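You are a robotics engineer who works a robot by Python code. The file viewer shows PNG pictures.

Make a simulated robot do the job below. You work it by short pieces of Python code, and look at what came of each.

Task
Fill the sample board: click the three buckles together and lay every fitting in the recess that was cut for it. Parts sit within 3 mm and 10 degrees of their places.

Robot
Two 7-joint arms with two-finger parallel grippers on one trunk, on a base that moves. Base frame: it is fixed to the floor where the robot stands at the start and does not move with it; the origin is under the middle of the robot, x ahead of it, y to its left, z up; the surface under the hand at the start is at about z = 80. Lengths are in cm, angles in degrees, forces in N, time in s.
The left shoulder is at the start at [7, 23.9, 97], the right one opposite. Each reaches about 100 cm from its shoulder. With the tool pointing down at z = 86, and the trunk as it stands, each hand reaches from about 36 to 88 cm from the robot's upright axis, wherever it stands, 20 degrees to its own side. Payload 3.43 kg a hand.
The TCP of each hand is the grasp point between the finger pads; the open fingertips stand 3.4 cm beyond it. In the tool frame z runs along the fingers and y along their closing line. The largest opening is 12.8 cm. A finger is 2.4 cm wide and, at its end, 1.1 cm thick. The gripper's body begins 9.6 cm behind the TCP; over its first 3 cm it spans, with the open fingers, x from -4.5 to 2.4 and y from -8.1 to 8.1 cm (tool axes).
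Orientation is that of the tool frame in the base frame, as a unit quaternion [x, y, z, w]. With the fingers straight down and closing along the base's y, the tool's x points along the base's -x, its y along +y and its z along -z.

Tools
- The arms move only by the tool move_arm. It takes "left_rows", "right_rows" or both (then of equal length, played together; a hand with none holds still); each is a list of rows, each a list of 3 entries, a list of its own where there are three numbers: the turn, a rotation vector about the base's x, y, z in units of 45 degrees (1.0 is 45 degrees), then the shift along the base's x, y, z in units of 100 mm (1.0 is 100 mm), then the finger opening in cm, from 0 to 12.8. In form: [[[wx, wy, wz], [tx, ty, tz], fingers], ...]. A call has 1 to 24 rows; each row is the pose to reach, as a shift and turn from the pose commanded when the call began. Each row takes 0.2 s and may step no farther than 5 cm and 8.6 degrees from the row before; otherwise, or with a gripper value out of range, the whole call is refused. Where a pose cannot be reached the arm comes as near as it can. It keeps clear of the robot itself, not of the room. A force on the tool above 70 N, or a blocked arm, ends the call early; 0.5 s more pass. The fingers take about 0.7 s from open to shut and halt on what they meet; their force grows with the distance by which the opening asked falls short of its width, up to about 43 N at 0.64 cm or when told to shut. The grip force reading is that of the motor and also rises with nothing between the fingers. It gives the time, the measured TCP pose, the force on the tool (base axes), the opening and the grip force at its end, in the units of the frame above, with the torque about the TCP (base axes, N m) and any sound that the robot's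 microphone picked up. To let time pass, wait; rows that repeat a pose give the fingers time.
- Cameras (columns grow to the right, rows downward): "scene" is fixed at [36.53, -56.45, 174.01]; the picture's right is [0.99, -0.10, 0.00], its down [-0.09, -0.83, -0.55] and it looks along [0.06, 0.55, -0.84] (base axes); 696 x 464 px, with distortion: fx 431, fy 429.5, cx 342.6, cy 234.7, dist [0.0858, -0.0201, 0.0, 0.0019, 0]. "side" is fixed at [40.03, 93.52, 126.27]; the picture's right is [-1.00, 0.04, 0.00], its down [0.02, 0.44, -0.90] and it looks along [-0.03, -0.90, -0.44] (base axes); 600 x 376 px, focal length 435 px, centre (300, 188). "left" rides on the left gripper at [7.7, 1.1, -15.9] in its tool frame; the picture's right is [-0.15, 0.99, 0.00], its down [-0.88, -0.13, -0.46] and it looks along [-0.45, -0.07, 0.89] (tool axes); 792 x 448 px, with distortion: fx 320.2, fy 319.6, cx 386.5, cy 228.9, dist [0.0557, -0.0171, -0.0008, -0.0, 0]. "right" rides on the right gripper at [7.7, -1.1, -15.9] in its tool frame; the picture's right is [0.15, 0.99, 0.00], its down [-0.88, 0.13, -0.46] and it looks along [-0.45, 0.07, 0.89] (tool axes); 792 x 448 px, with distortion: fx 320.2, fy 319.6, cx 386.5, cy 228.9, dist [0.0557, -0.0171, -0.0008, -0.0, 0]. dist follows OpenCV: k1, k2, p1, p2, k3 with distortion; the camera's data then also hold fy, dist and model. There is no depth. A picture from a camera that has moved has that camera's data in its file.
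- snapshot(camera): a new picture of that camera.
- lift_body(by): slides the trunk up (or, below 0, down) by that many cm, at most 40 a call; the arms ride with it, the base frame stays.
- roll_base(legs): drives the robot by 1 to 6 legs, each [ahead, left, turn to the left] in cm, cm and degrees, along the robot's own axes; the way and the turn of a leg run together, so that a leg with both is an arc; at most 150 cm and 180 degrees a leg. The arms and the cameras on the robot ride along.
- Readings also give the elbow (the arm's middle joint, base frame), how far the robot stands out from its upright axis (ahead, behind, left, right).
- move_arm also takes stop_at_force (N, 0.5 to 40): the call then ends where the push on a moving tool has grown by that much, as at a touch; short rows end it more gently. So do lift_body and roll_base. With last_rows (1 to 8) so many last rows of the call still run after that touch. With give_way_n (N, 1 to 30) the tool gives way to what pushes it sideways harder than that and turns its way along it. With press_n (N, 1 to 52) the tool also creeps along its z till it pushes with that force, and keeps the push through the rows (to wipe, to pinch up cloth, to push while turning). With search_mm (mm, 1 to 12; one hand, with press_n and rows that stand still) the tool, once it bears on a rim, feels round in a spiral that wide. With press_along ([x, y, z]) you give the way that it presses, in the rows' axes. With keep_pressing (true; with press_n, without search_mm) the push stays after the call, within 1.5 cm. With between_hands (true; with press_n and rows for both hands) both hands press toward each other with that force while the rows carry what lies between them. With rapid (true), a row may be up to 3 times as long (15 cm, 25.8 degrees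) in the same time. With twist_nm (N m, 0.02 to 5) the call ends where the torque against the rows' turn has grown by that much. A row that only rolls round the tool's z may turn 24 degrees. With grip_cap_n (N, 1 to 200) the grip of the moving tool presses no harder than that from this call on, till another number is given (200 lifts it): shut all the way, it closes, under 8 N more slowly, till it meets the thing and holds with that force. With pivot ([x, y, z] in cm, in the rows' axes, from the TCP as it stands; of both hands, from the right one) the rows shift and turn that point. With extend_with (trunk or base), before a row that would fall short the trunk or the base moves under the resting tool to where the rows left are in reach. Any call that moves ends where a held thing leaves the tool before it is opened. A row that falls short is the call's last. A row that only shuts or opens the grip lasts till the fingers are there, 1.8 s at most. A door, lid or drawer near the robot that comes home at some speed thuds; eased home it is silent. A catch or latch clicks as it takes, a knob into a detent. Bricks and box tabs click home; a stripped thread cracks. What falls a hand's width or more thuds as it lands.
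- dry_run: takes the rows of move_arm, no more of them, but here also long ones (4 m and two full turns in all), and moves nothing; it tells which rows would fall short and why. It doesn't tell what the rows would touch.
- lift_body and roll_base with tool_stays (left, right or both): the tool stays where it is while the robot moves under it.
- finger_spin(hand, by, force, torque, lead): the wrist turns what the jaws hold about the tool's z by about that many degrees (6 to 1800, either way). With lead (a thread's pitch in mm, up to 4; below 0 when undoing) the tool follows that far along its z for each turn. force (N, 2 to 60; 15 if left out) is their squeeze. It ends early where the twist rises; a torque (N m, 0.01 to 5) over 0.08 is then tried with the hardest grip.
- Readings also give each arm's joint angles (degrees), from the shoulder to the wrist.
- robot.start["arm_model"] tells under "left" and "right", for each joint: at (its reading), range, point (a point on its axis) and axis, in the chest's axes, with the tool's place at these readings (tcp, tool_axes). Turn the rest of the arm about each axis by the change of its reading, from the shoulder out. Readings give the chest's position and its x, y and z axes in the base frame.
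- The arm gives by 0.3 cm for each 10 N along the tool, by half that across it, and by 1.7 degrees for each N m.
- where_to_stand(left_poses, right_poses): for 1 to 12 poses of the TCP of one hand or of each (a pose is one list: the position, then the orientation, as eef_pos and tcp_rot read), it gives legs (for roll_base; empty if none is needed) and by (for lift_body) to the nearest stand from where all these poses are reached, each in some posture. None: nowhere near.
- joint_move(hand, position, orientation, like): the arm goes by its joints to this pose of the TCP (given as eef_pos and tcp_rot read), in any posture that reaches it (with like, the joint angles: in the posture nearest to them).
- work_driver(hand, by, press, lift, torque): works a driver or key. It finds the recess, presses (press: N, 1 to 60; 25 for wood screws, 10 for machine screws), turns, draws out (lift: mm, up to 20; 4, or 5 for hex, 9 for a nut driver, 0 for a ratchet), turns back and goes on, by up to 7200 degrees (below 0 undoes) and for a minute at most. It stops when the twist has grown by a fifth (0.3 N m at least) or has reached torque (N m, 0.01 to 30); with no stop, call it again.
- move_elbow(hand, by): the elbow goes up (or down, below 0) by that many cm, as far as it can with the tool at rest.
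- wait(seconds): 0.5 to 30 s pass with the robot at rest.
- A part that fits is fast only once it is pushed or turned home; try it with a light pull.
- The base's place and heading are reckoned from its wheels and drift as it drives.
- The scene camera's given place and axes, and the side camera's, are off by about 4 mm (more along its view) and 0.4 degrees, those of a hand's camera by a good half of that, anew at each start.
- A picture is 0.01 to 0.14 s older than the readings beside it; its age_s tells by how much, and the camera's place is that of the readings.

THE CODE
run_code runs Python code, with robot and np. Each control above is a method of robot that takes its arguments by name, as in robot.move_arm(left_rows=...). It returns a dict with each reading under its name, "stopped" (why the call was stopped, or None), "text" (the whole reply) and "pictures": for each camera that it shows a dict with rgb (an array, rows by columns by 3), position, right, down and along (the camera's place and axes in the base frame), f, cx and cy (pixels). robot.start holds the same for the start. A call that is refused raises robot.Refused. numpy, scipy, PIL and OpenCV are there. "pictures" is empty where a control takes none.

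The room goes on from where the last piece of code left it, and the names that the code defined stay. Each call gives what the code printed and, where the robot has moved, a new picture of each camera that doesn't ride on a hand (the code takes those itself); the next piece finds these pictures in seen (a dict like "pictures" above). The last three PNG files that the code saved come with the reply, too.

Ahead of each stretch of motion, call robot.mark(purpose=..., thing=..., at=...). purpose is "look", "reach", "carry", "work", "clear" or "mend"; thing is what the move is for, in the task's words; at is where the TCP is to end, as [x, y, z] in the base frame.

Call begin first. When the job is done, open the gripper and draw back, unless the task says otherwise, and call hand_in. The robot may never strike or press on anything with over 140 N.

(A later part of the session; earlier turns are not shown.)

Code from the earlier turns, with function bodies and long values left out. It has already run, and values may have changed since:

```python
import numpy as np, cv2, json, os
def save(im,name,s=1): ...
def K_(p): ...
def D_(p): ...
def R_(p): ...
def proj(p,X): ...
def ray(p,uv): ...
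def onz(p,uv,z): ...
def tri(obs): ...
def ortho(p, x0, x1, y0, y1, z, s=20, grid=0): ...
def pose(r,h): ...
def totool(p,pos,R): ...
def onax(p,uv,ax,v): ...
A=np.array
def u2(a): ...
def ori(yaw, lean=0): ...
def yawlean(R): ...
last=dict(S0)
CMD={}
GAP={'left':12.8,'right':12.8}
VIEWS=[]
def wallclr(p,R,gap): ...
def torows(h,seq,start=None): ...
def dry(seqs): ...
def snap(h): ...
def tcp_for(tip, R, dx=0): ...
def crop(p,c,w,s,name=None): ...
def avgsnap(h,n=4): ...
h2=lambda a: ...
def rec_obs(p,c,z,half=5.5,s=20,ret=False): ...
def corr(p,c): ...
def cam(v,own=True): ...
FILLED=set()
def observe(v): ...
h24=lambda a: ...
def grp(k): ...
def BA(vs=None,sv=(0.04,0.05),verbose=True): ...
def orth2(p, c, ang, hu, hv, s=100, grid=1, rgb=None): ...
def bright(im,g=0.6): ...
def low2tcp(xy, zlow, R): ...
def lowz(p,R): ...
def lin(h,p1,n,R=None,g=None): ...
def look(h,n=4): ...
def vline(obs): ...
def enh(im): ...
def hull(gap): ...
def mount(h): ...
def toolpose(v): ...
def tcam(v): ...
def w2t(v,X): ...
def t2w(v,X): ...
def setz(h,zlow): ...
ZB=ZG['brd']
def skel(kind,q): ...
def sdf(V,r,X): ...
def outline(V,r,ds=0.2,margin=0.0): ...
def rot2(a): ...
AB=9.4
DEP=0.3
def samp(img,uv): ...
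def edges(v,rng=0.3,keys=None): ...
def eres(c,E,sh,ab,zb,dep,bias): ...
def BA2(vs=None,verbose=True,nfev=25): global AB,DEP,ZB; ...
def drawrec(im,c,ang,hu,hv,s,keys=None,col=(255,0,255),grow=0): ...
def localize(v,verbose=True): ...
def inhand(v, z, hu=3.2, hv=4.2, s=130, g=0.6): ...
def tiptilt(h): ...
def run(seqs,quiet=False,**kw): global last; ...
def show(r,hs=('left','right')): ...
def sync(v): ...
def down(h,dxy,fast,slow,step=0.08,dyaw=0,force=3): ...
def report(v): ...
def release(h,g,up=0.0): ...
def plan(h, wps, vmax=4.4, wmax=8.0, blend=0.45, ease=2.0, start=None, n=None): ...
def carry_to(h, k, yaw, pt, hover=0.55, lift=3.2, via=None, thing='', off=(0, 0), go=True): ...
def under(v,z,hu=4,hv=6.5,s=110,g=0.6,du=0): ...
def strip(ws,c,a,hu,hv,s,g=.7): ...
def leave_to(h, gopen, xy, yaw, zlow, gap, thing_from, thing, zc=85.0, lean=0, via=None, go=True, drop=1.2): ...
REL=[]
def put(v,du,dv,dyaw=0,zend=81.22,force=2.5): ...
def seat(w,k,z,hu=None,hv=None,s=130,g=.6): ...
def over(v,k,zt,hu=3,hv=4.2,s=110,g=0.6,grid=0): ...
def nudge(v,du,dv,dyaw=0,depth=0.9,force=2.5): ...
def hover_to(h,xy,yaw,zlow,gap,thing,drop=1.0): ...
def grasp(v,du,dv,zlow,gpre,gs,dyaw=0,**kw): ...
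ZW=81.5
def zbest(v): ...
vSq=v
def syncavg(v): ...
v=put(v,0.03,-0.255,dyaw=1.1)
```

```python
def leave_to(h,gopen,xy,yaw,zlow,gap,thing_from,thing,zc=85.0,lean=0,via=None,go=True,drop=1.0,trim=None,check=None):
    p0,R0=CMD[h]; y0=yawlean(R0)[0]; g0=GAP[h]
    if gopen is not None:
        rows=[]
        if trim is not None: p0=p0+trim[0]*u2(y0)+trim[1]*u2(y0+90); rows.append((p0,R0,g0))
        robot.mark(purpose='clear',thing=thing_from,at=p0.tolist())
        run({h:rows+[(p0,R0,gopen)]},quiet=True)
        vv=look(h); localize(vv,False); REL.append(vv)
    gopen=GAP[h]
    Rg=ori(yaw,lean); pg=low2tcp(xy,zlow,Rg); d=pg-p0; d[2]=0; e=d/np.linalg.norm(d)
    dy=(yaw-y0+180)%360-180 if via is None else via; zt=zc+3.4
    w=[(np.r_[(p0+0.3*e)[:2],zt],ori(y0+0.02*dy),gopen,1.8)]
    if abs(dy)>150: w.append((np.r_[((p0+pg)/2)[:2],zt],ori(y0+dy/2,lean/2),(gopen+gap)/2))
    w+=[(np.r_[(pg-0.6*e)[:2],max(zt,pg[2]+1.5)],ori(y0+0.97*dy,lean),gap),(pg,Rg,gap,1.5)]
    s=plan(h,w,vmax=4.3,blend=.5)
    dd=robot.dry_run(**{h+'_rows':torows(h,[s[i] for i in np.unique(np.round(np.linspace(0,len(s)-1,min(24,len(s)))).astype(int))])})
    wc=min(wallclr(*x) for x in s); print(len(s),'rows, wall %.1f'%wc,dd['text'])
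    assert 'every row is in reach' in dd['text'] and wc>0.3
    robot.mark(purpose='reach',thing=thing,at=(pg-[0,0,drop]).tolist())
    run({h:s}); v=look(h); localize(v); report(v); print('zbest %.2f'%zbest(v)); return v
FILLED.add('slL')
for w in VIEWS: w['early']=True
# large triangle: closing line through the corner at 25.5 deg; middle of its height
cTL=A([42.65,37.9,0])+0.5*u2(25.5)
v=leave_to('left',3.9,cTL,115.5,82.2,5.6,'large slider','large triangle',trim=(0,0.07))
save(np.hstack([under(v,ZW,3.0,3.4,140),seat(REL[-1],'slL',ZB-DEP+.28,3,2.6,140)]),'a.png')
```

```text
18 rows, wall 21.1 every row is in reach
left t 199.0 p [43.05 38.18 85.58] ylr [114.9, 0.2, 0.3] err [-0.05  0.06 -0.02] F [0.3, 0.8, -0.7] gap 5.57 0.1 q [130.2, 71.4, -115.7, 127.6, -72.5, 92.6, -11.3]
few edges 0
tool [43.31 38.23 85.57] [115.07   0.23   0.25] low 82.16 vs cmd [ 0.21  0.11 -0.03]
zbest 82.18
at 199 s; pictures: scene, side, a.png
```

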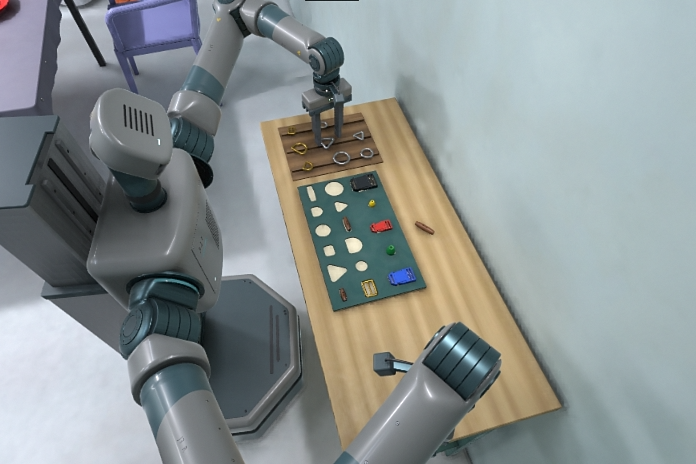

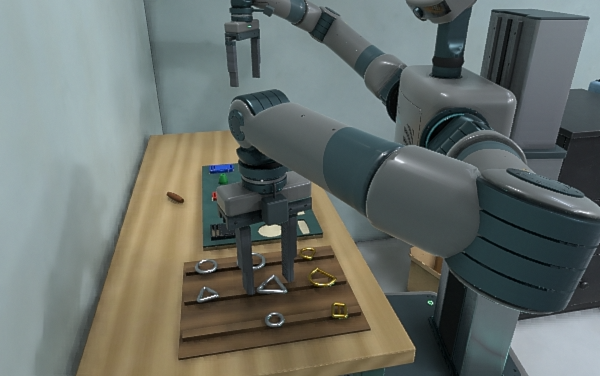

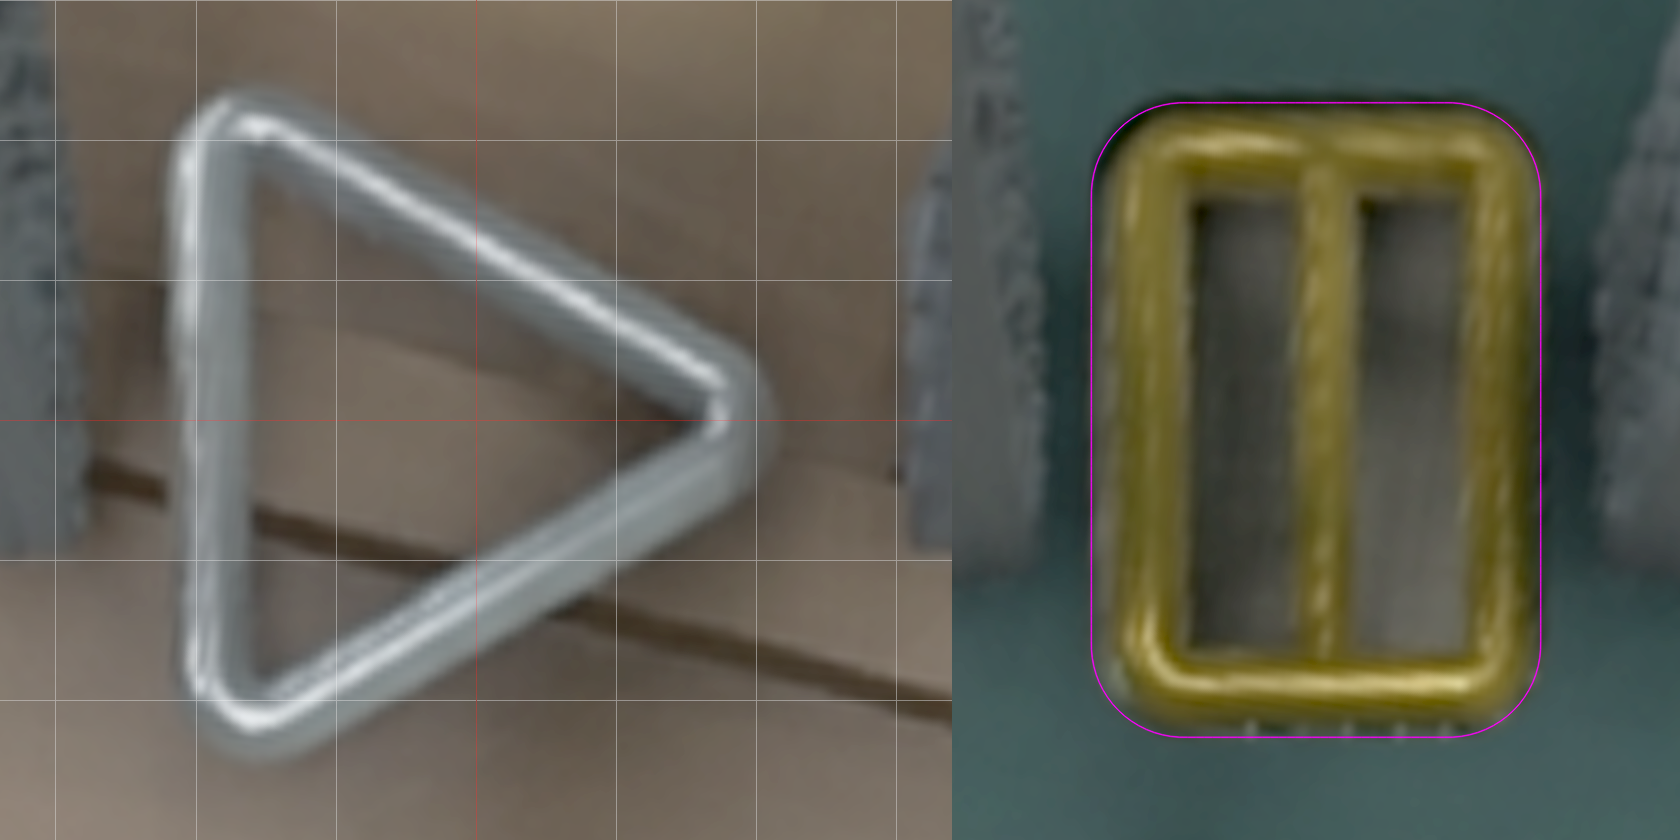

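```python
def pick_carry(v,k,name,du,dv,dyaw,w,yaw,pv,hu=3,hv=3,s=140,lift=3.4,zlow=81.24):
    # w: width across the fingers; pv: the recess model's origin along the closing line, from the middle of the jaws
    r=grasp(v,du,dv,zlow,w+0.65,[w-0.55],dyaw=dyaw,grip_cap_n=15)
    g=look('left'); localize(g); report(g); zl=zbest(g); zt=3.4+zl-ZW; print('tips %.2f wire zt %.2f'%(zl,zt))
    a1=inhand(g,zt,hu,hv,s)
    if abs(last['left_finger_gap']-w)>0.22 or last['left_finger_force']<6:
        save(a1,'a.png'); raise RuntimeError('grip is off')
    syncavg(g)
    v=carry_to('left',k,yaw,[0,-0.1+pv,zt+0.29],hover=0.6,lift=lift,thing=name)
    save(a1,'a.png'); save(np.hstack([over(v,k,zt,hu,hv,s),seat(v,k,ZB,hu,hv,s)]),'c.png')
    return v,zt
v,zt=pick_carry(v,'triL','large triangle',-0.04,0.12,1.0,4.27,AB+90,+3.02/6)
```

```text
left t 201.0 p [43.14 38.08 84.66] ylr [116.1, 0.2, 0.3] err [-0.08 -0.06  0.02] F [1.0, 0.2, 2.6] gap 4.25 12.8 q [129.1, 71.4, -116.0, 128.2, -73.6, 91.6, -9.7]
few edges 0
tool [43.07 37.98 84.67] [1.1601e+02 1.1000e-01 2.7000e-01] low 81.26 vs cmd [-0.15 -0.16  0.03]
tips 81.25 wire zt 3.15
16 rows, wall 21.1 every row is in reach
left t 205.4 p [41.2  -6.15 85.19] ylr [99.2, -0.0, 0.3] err [-0.23 -0.17 -0.09] F [0.2, 0.0, -0.4] gap 4.25 12.6 q [121.8, 7.6, -103.0, 116.4, -63.8, 69.7, 19.5]
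loc 82 med 0.07 [ 0.15  0.06 -0.01  0.02 -0.04 -0.01] {'ringS': 34, 'slS': 44, 'dL': 4}
tool [41.11 -5.9  85.23] [99.05  0.13  0.38] low 81.83 vs cmd [-0.33  0.08 -0.04]
at 205 s; pictures: scene, side, a.png, c.png
```

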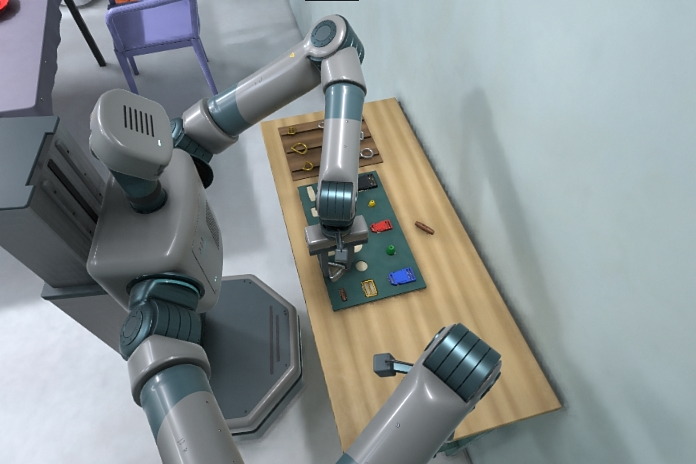

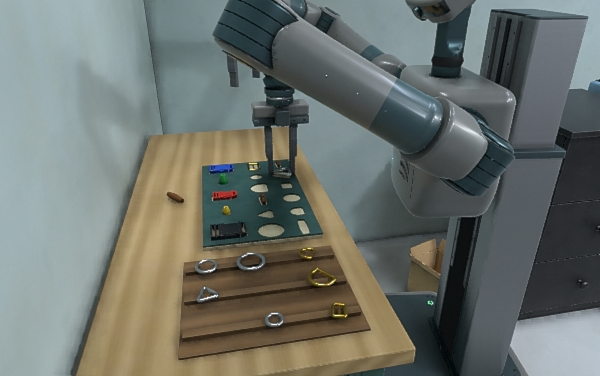

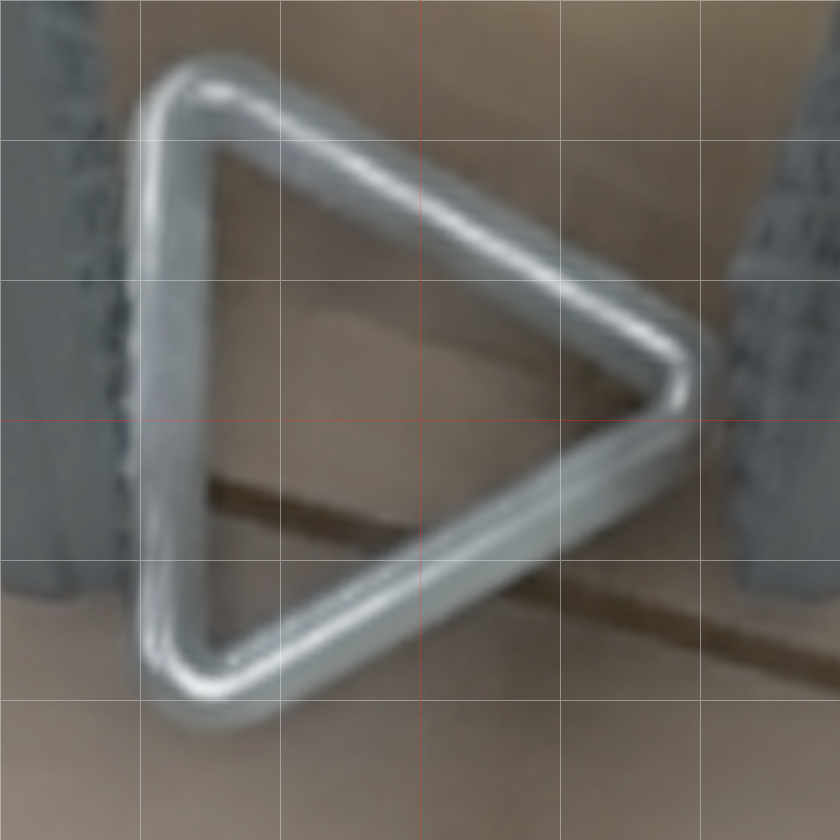

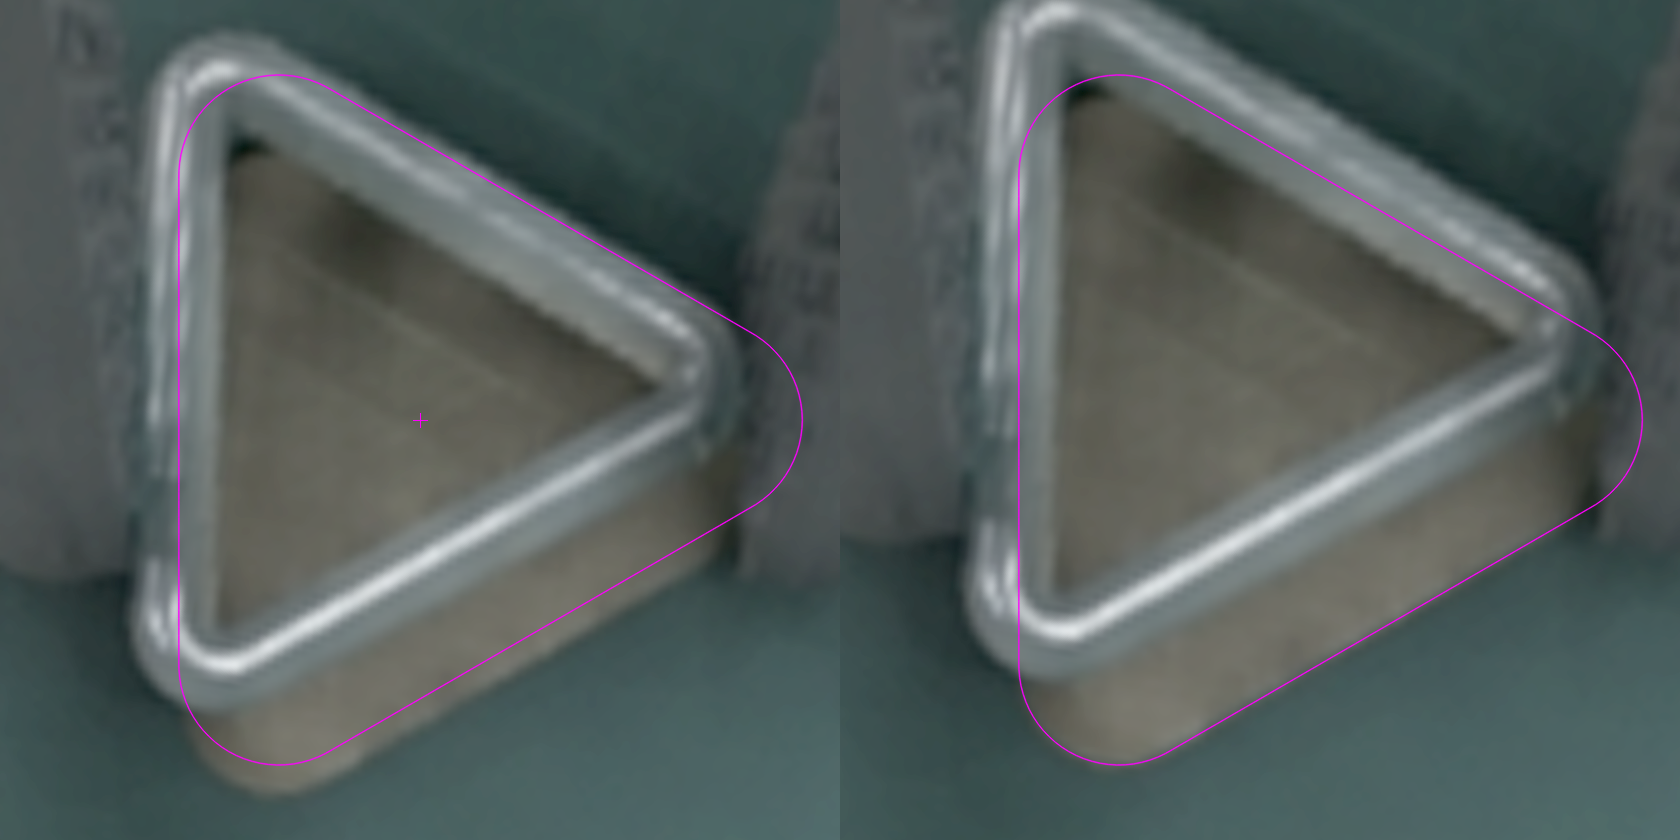

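```python
v=put(v,-0.32,-0.32,dyaw=1.2)
save(np.hstack([over(v,'triL',3.12,3,3,140),seat(v,'triL',ZB,3,3,140)]),'c.png')
```

```text
left t 207.9 p [41.62 -6.15 84.57] ylr [100.2, -0.0, 0.3] err [0.15 0.01 0.  ] F [0.2, 0.2, -0.6] gap 4.25 11.5 q [121.7, 7.0, -104.2, 115.6, -64.1, 68.9, 19.8]
   ['stopped in row 10 (left hand): the force on the tool changed by as muc']
loc 69 med 0.08 [ 0.18 -0.01 -0.07  0.02 -0.03 -0.09] {'ringS': 30, 'slS': 35, 'dL': 4}
tool [41.6  -6.14 84.62] [ 1.0012e+02 -7.0000e-02  4.3000e-01] low 81.21 vs cmd [0.13 0.02 0.05]
at 208 s; pictures: scene, side, c.png
```

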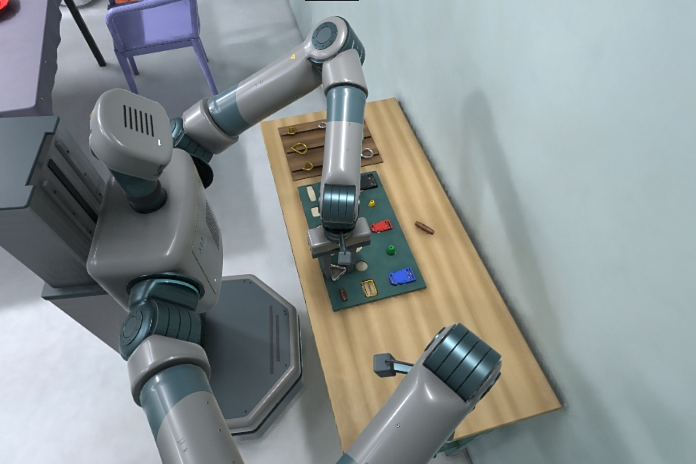

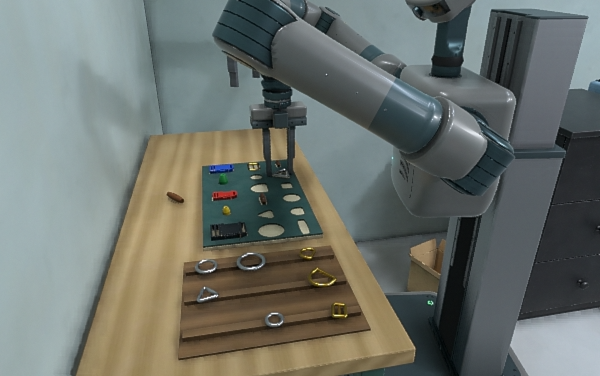

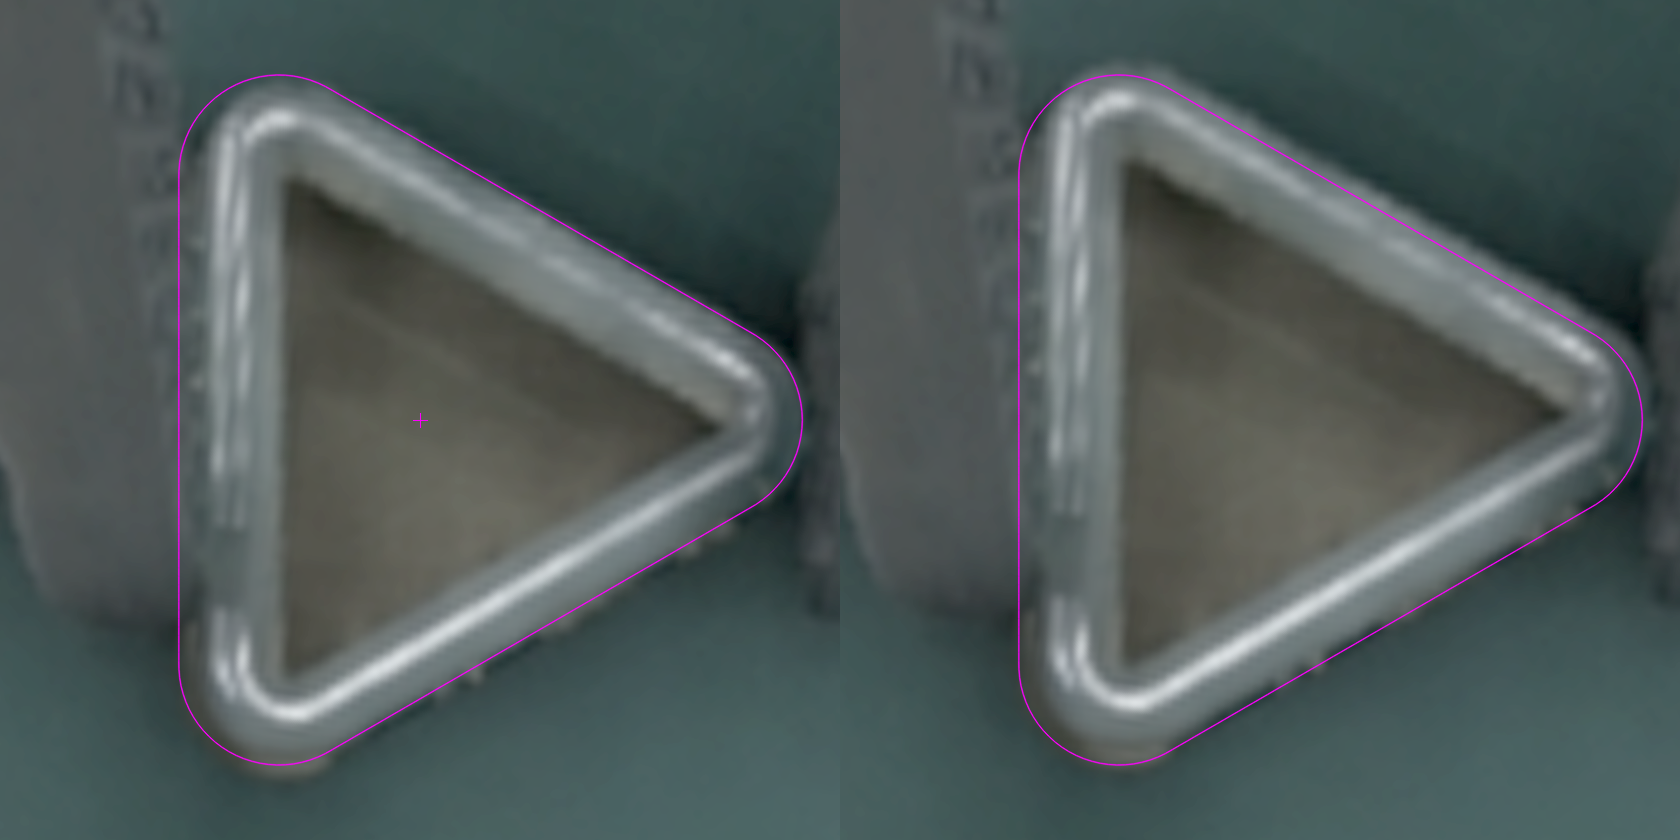

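```python
FILLED.add('triL')
for w in VIEWS: w['early']=True
v=leave_to('left',5.2,[42.2,45.45],99.6,82.2,4.0,'large triangle','small ring')
save(np.hstack([under(v,ZW+.05,3.0,2.8,140),seat(REL[-1],'triL',ZB-DEP+.28,3,3,140)]),'a.png')
```

```text
18 rows, wall 21.2 every row is in reach
left t 213.1 p [42.32 45.26 85.66] ylr [99.2, 0.5, 0.4] err [ 0.12 -0.19  0.06] F [0.4, 0.2, -0.6] gap 4.01 0.1 q [125.9, 80.4, -109.0, 123.3, -75.7, 100.3, -37.5]
few edges 0
tool [42.3  45.25 85.59] [99.29  0.22  0.31] low 82.19 vs cmd [ 0.1  -0.2  -0.01]
zbest 82.21
at 213 s; pictures: scene, side, a.png
```

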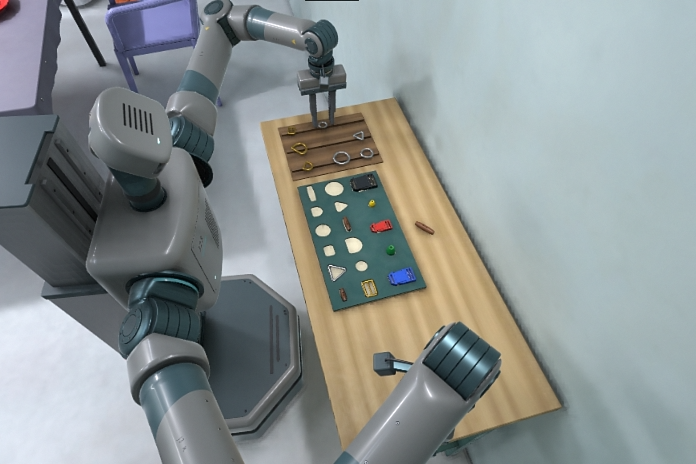

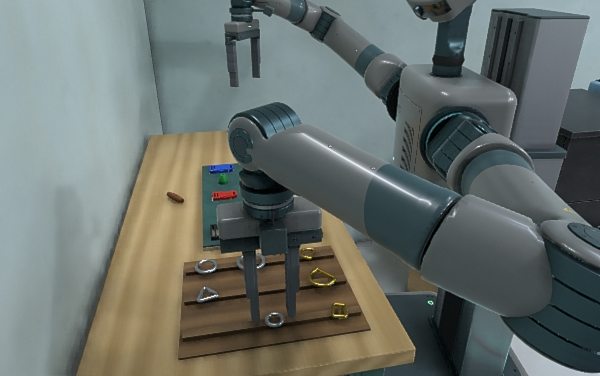

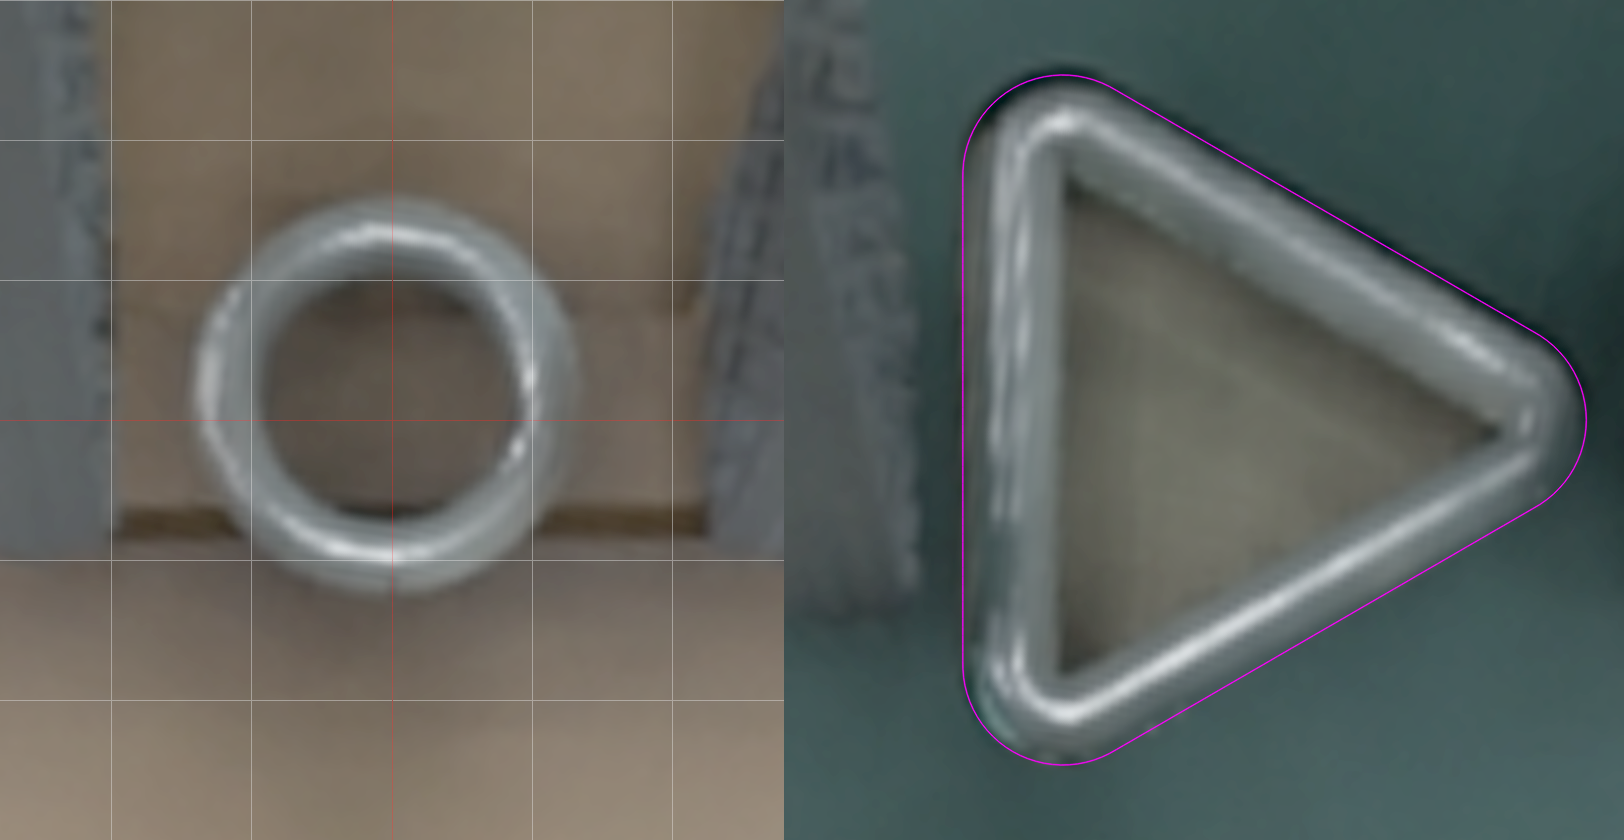

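```python
ZW=81.55
v,zt=pick_carry(v,'ringS','small ring',0.14,0.13,0.3,2.72,AB+90,0,hu=2.2,hv=2.2,s=190,zlow=81.29)
```

```text
left t 215.2 p [42.16 45.49 84.52] ylr [99.4, 0.3, 0.8] err [ 0.01  0.12 -0.17] F [0.5, 0.3, -0.5] gap 2.63 12.9 q [124.8, 80.9, -109.3, 123.6, -76.5, 99.6, -37.8]
few edges 0
tool [42.03 45.39 84.65] [99.3   0.3   0.69] low 81.25 vs cmd [-0.12  0.02 -0.04]
tips 81.22 wire zt 3.07
18 rows, wall 21.3 every row is in reach
left t 219.9 p [47.36 -4.84 85.26] ylr [99.3, 0.3, 0.3] err [0.02 0.14 0.07] F [-0.2, 0.4, -1.0] gap 2.63 12.7 q [118.8, 9.9, -104.5, 108.3, -64.7, 73.2, 10.3]
loc 78 med 0.06 [ 0.05  0.06  0.04 -0.    0.   -0.03] {'slS': 35, 'dL': 43}
tool [47.34 -4.87 85.25] [99.26  0.31  0.47] low 81.84 vs cmd [0.   0.11 0.06]
at 220 s; pictures: scene, side, a.png, c.png
```

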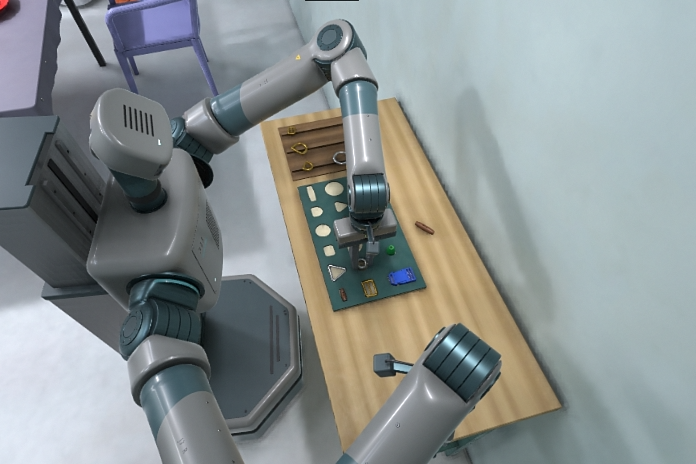

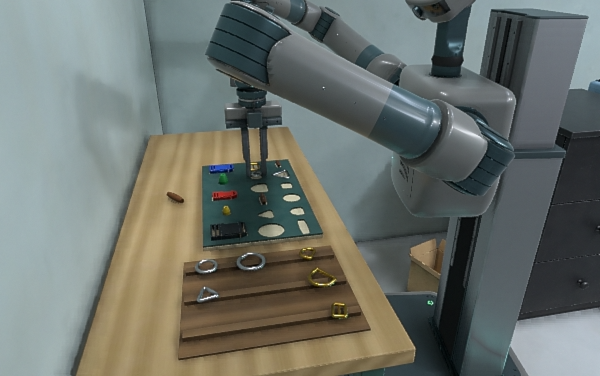

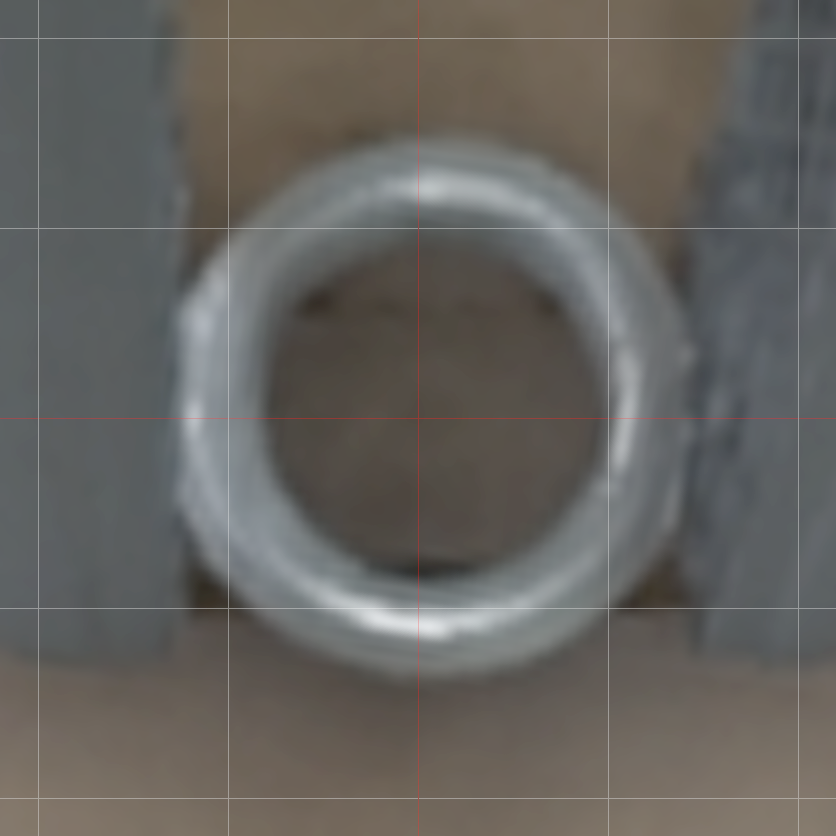

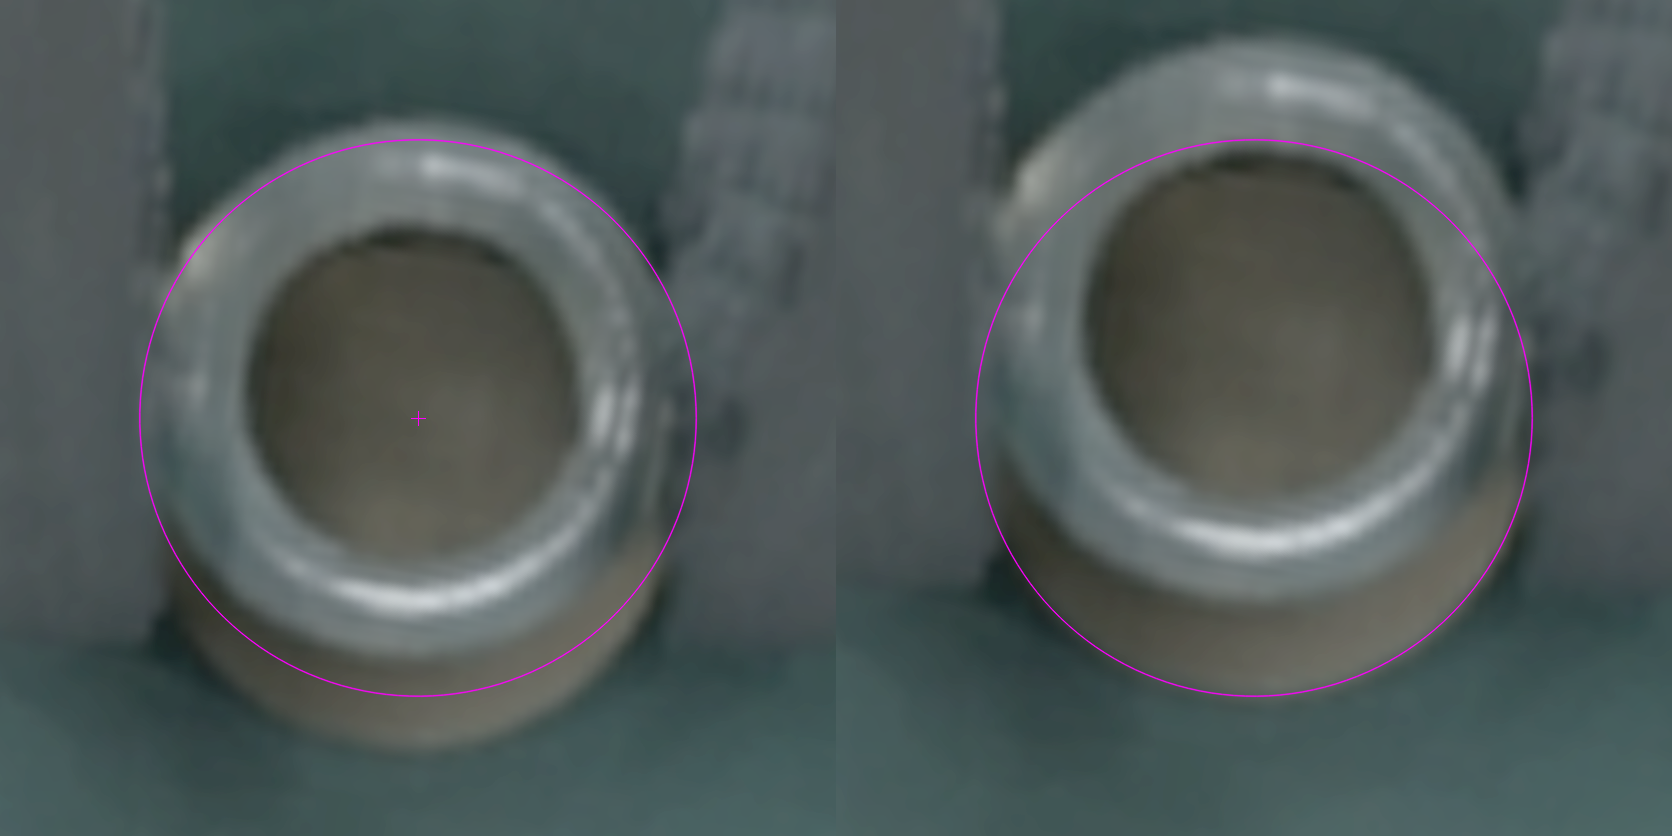

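```python
v=put(v,-0.16,0.02)
save(np.hstack([over(v,'ringS',3.12,2.2,2.2,170),seat(v,'ringS',ZB,2.2,2.2,170)]),'c.png')
```

```text
left t 222.3 p [47.43 -5.02 84.53] ylr [99.3, 0.3, 0.3] err [0.08 0.01 0.  ] F [-0.1, -0.5, -0.2] gap 2.63 12.8 q [118.3, 9.6, -104.8, 108.5, -65.4, 72.8, 10.8]
   ['stopped in row 9 (left hand): the force on the tool changed by as much']
loc 65 med 0.06 [ 0.19  0.06 -0.07  0.01 -0.02 -0.05] {'slS': 27, 'dL': 38}
tool [47.32 -5.03 84.65] [99.32  0.28  0.4 ] low 81.25 vs cmd [-0.03 -0.01  0.12]
at 222 s; pictures: scene, side, c.png
```

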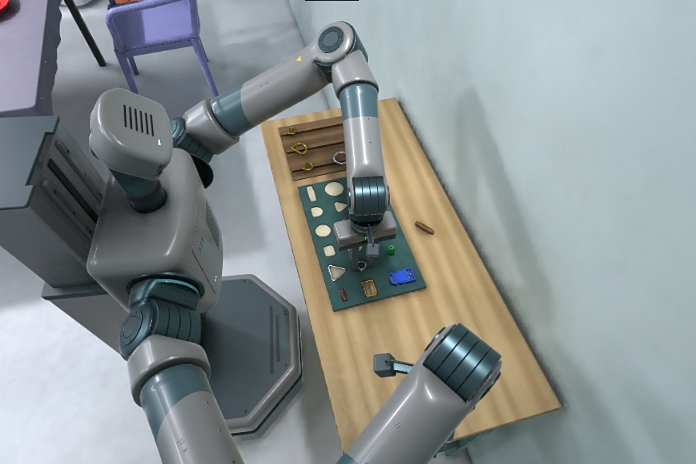

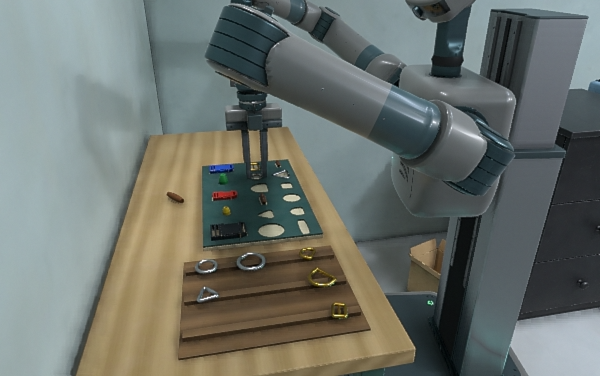

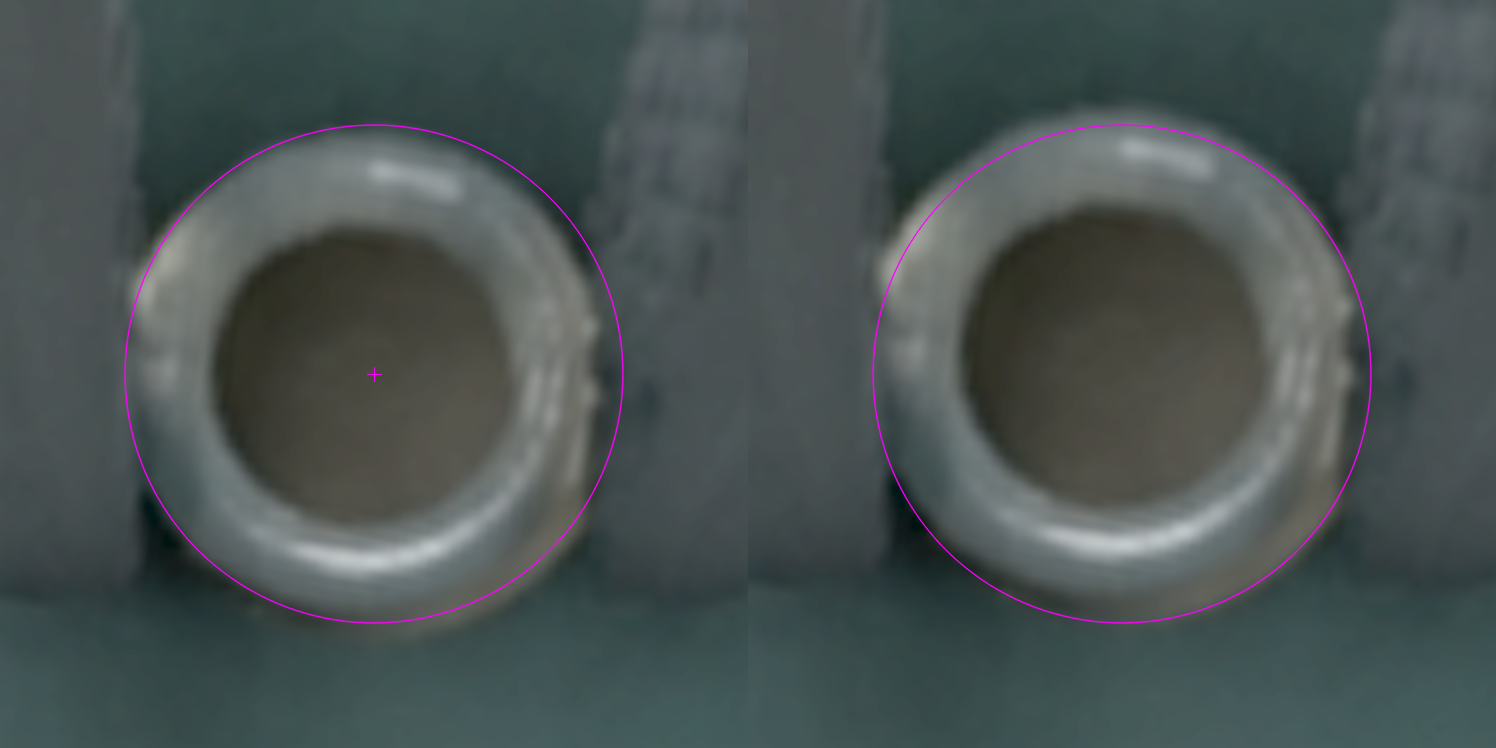

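```python
FILLED.add('ringS')
for w in VIEWS: w['early']=True
v=leave_to('left',3.7,[32.5,43.87],84.7,82.2,3.6,'small ring','small slider')
save(np.hstack([under(v,ZW,2.4,2.6,170),seat(REL[-1],'ringS',ZB-DEP+.28,2.4,2.2,170)]),'a.png')
```

```text
18 rows, wall 24.4 every row is in reach
left t 227.5 p [32.57 43.84 85.56] ylr [84.3, 0.3, 0.6] err [ 0.07 -0.03 -0.04] F [-0.1, -0.7, -0.3] gap 3.74 0.0 q [126.8, 90.0, -101.5, 137.9, -70.2, 106.7, -44.7]
few edges 0
tool [32.49 43.94 85.57] [84.5   0.28  0.52] low 82.16 vs cmd [-0.01  0.07 -0.03]
zbest 82.17
at 227 s; pictures: scene, side, a.png
```

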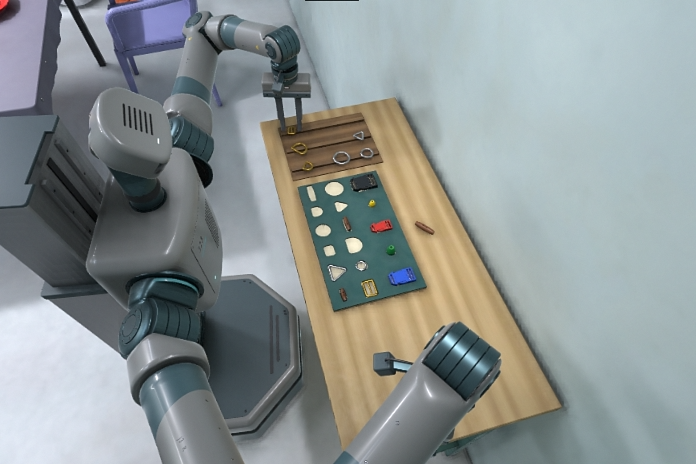

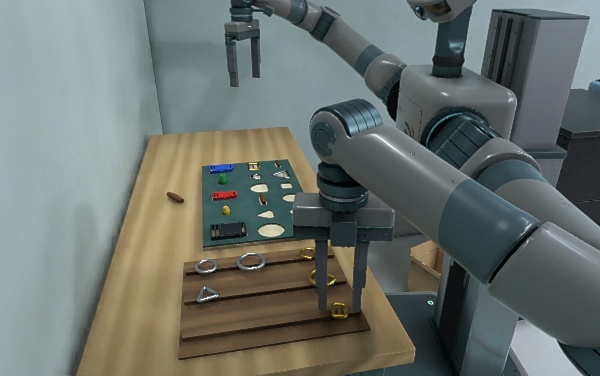

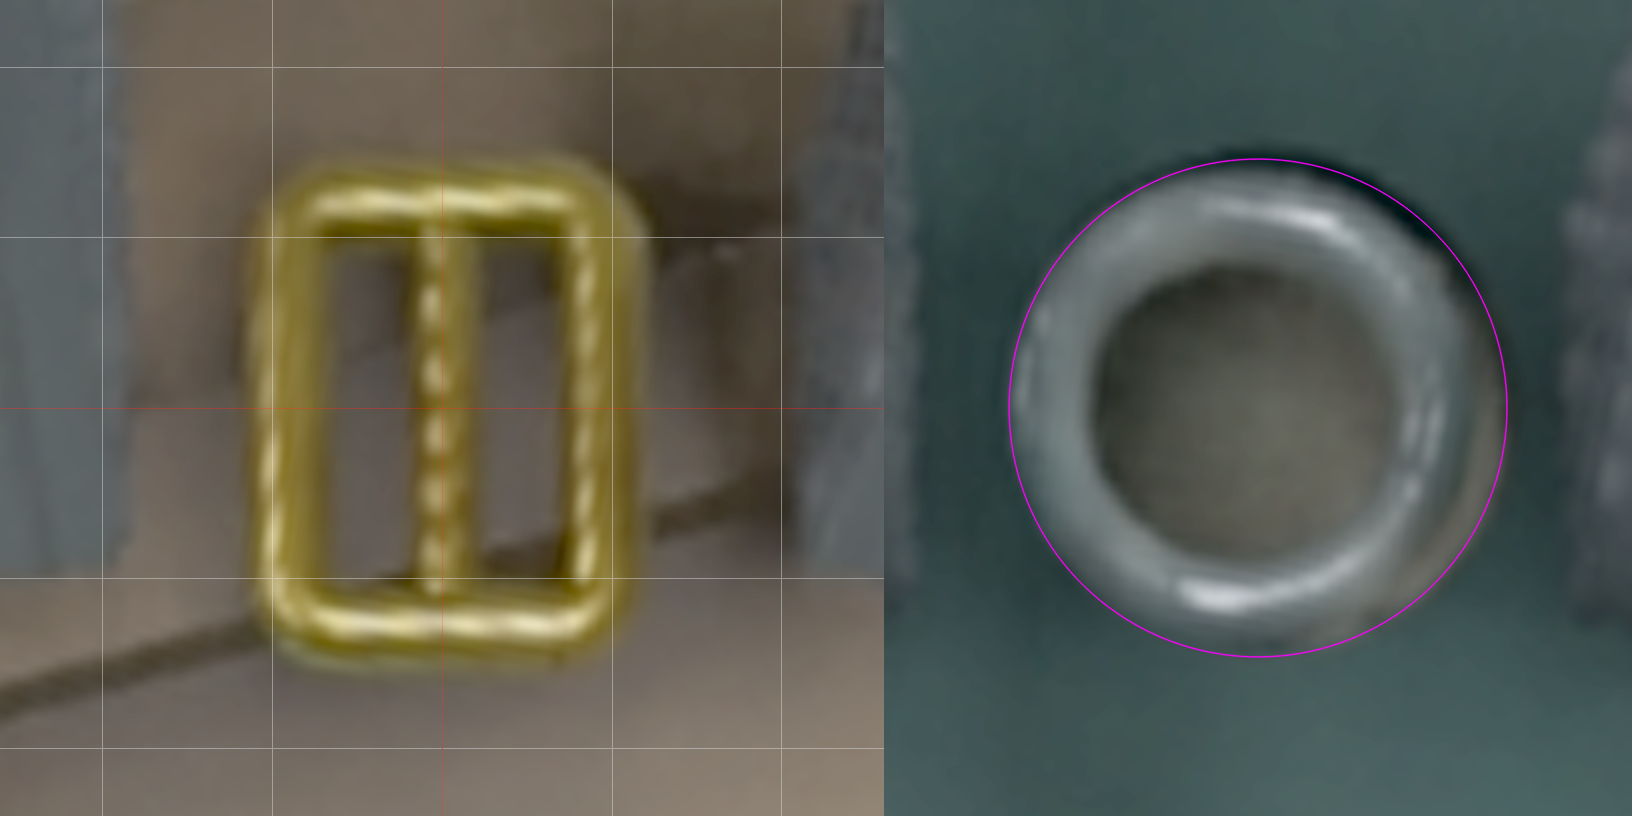

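```python
v,zt=pick_carry(v,'slS','small slider',-0.05,0.05,0.2,2.3,AB+90,0,hu=2.2,hv=2.0,s=190,zlow=81.29)
```

```text
left t 229.5 p [32.52 43.71 84.72] ylr [84.4, 0.4, 0.2] err [ 0.09 -0.19  0.03] F [0.3, -0.3, 0.0] gap 2.32 11.9 q [125.7, 90.5, -101.9, 138.7, -71.5, 105.5, -44.8]
few edges 0
tool [32.59 43.77 84.65] [84.32  0.47  0.26] low 81.24 vs cmd [ 0.15 -0.13 -0.04]
tips 81.28 wire zt 3.13
16 rows, wall 30.6 every row is in reach
left t 233.9 p [39.89  0.37 85.4 ] ylr [99.1, 0.3, 0.3] err [0.02 0.12 0.15] F [-0.8, -1.1, 0.4] gap 2.32 12.2 q [123.1, 16.0, -103.9, 125.1, -65.0, 69.3, 19.7]
loc 94 med 0.07 [ 0.06 -0.07  0.07 -0.   -0.04 -0.15] {'ringM': 21, 'dL': 73}
tool [39.86  0.36 85.33] [99.02  0.29  0.33] low 81.92 vs cmd [-0.01  0.12  0.07]
at 234 s; pictures: scene, side, a.png, c.png
```

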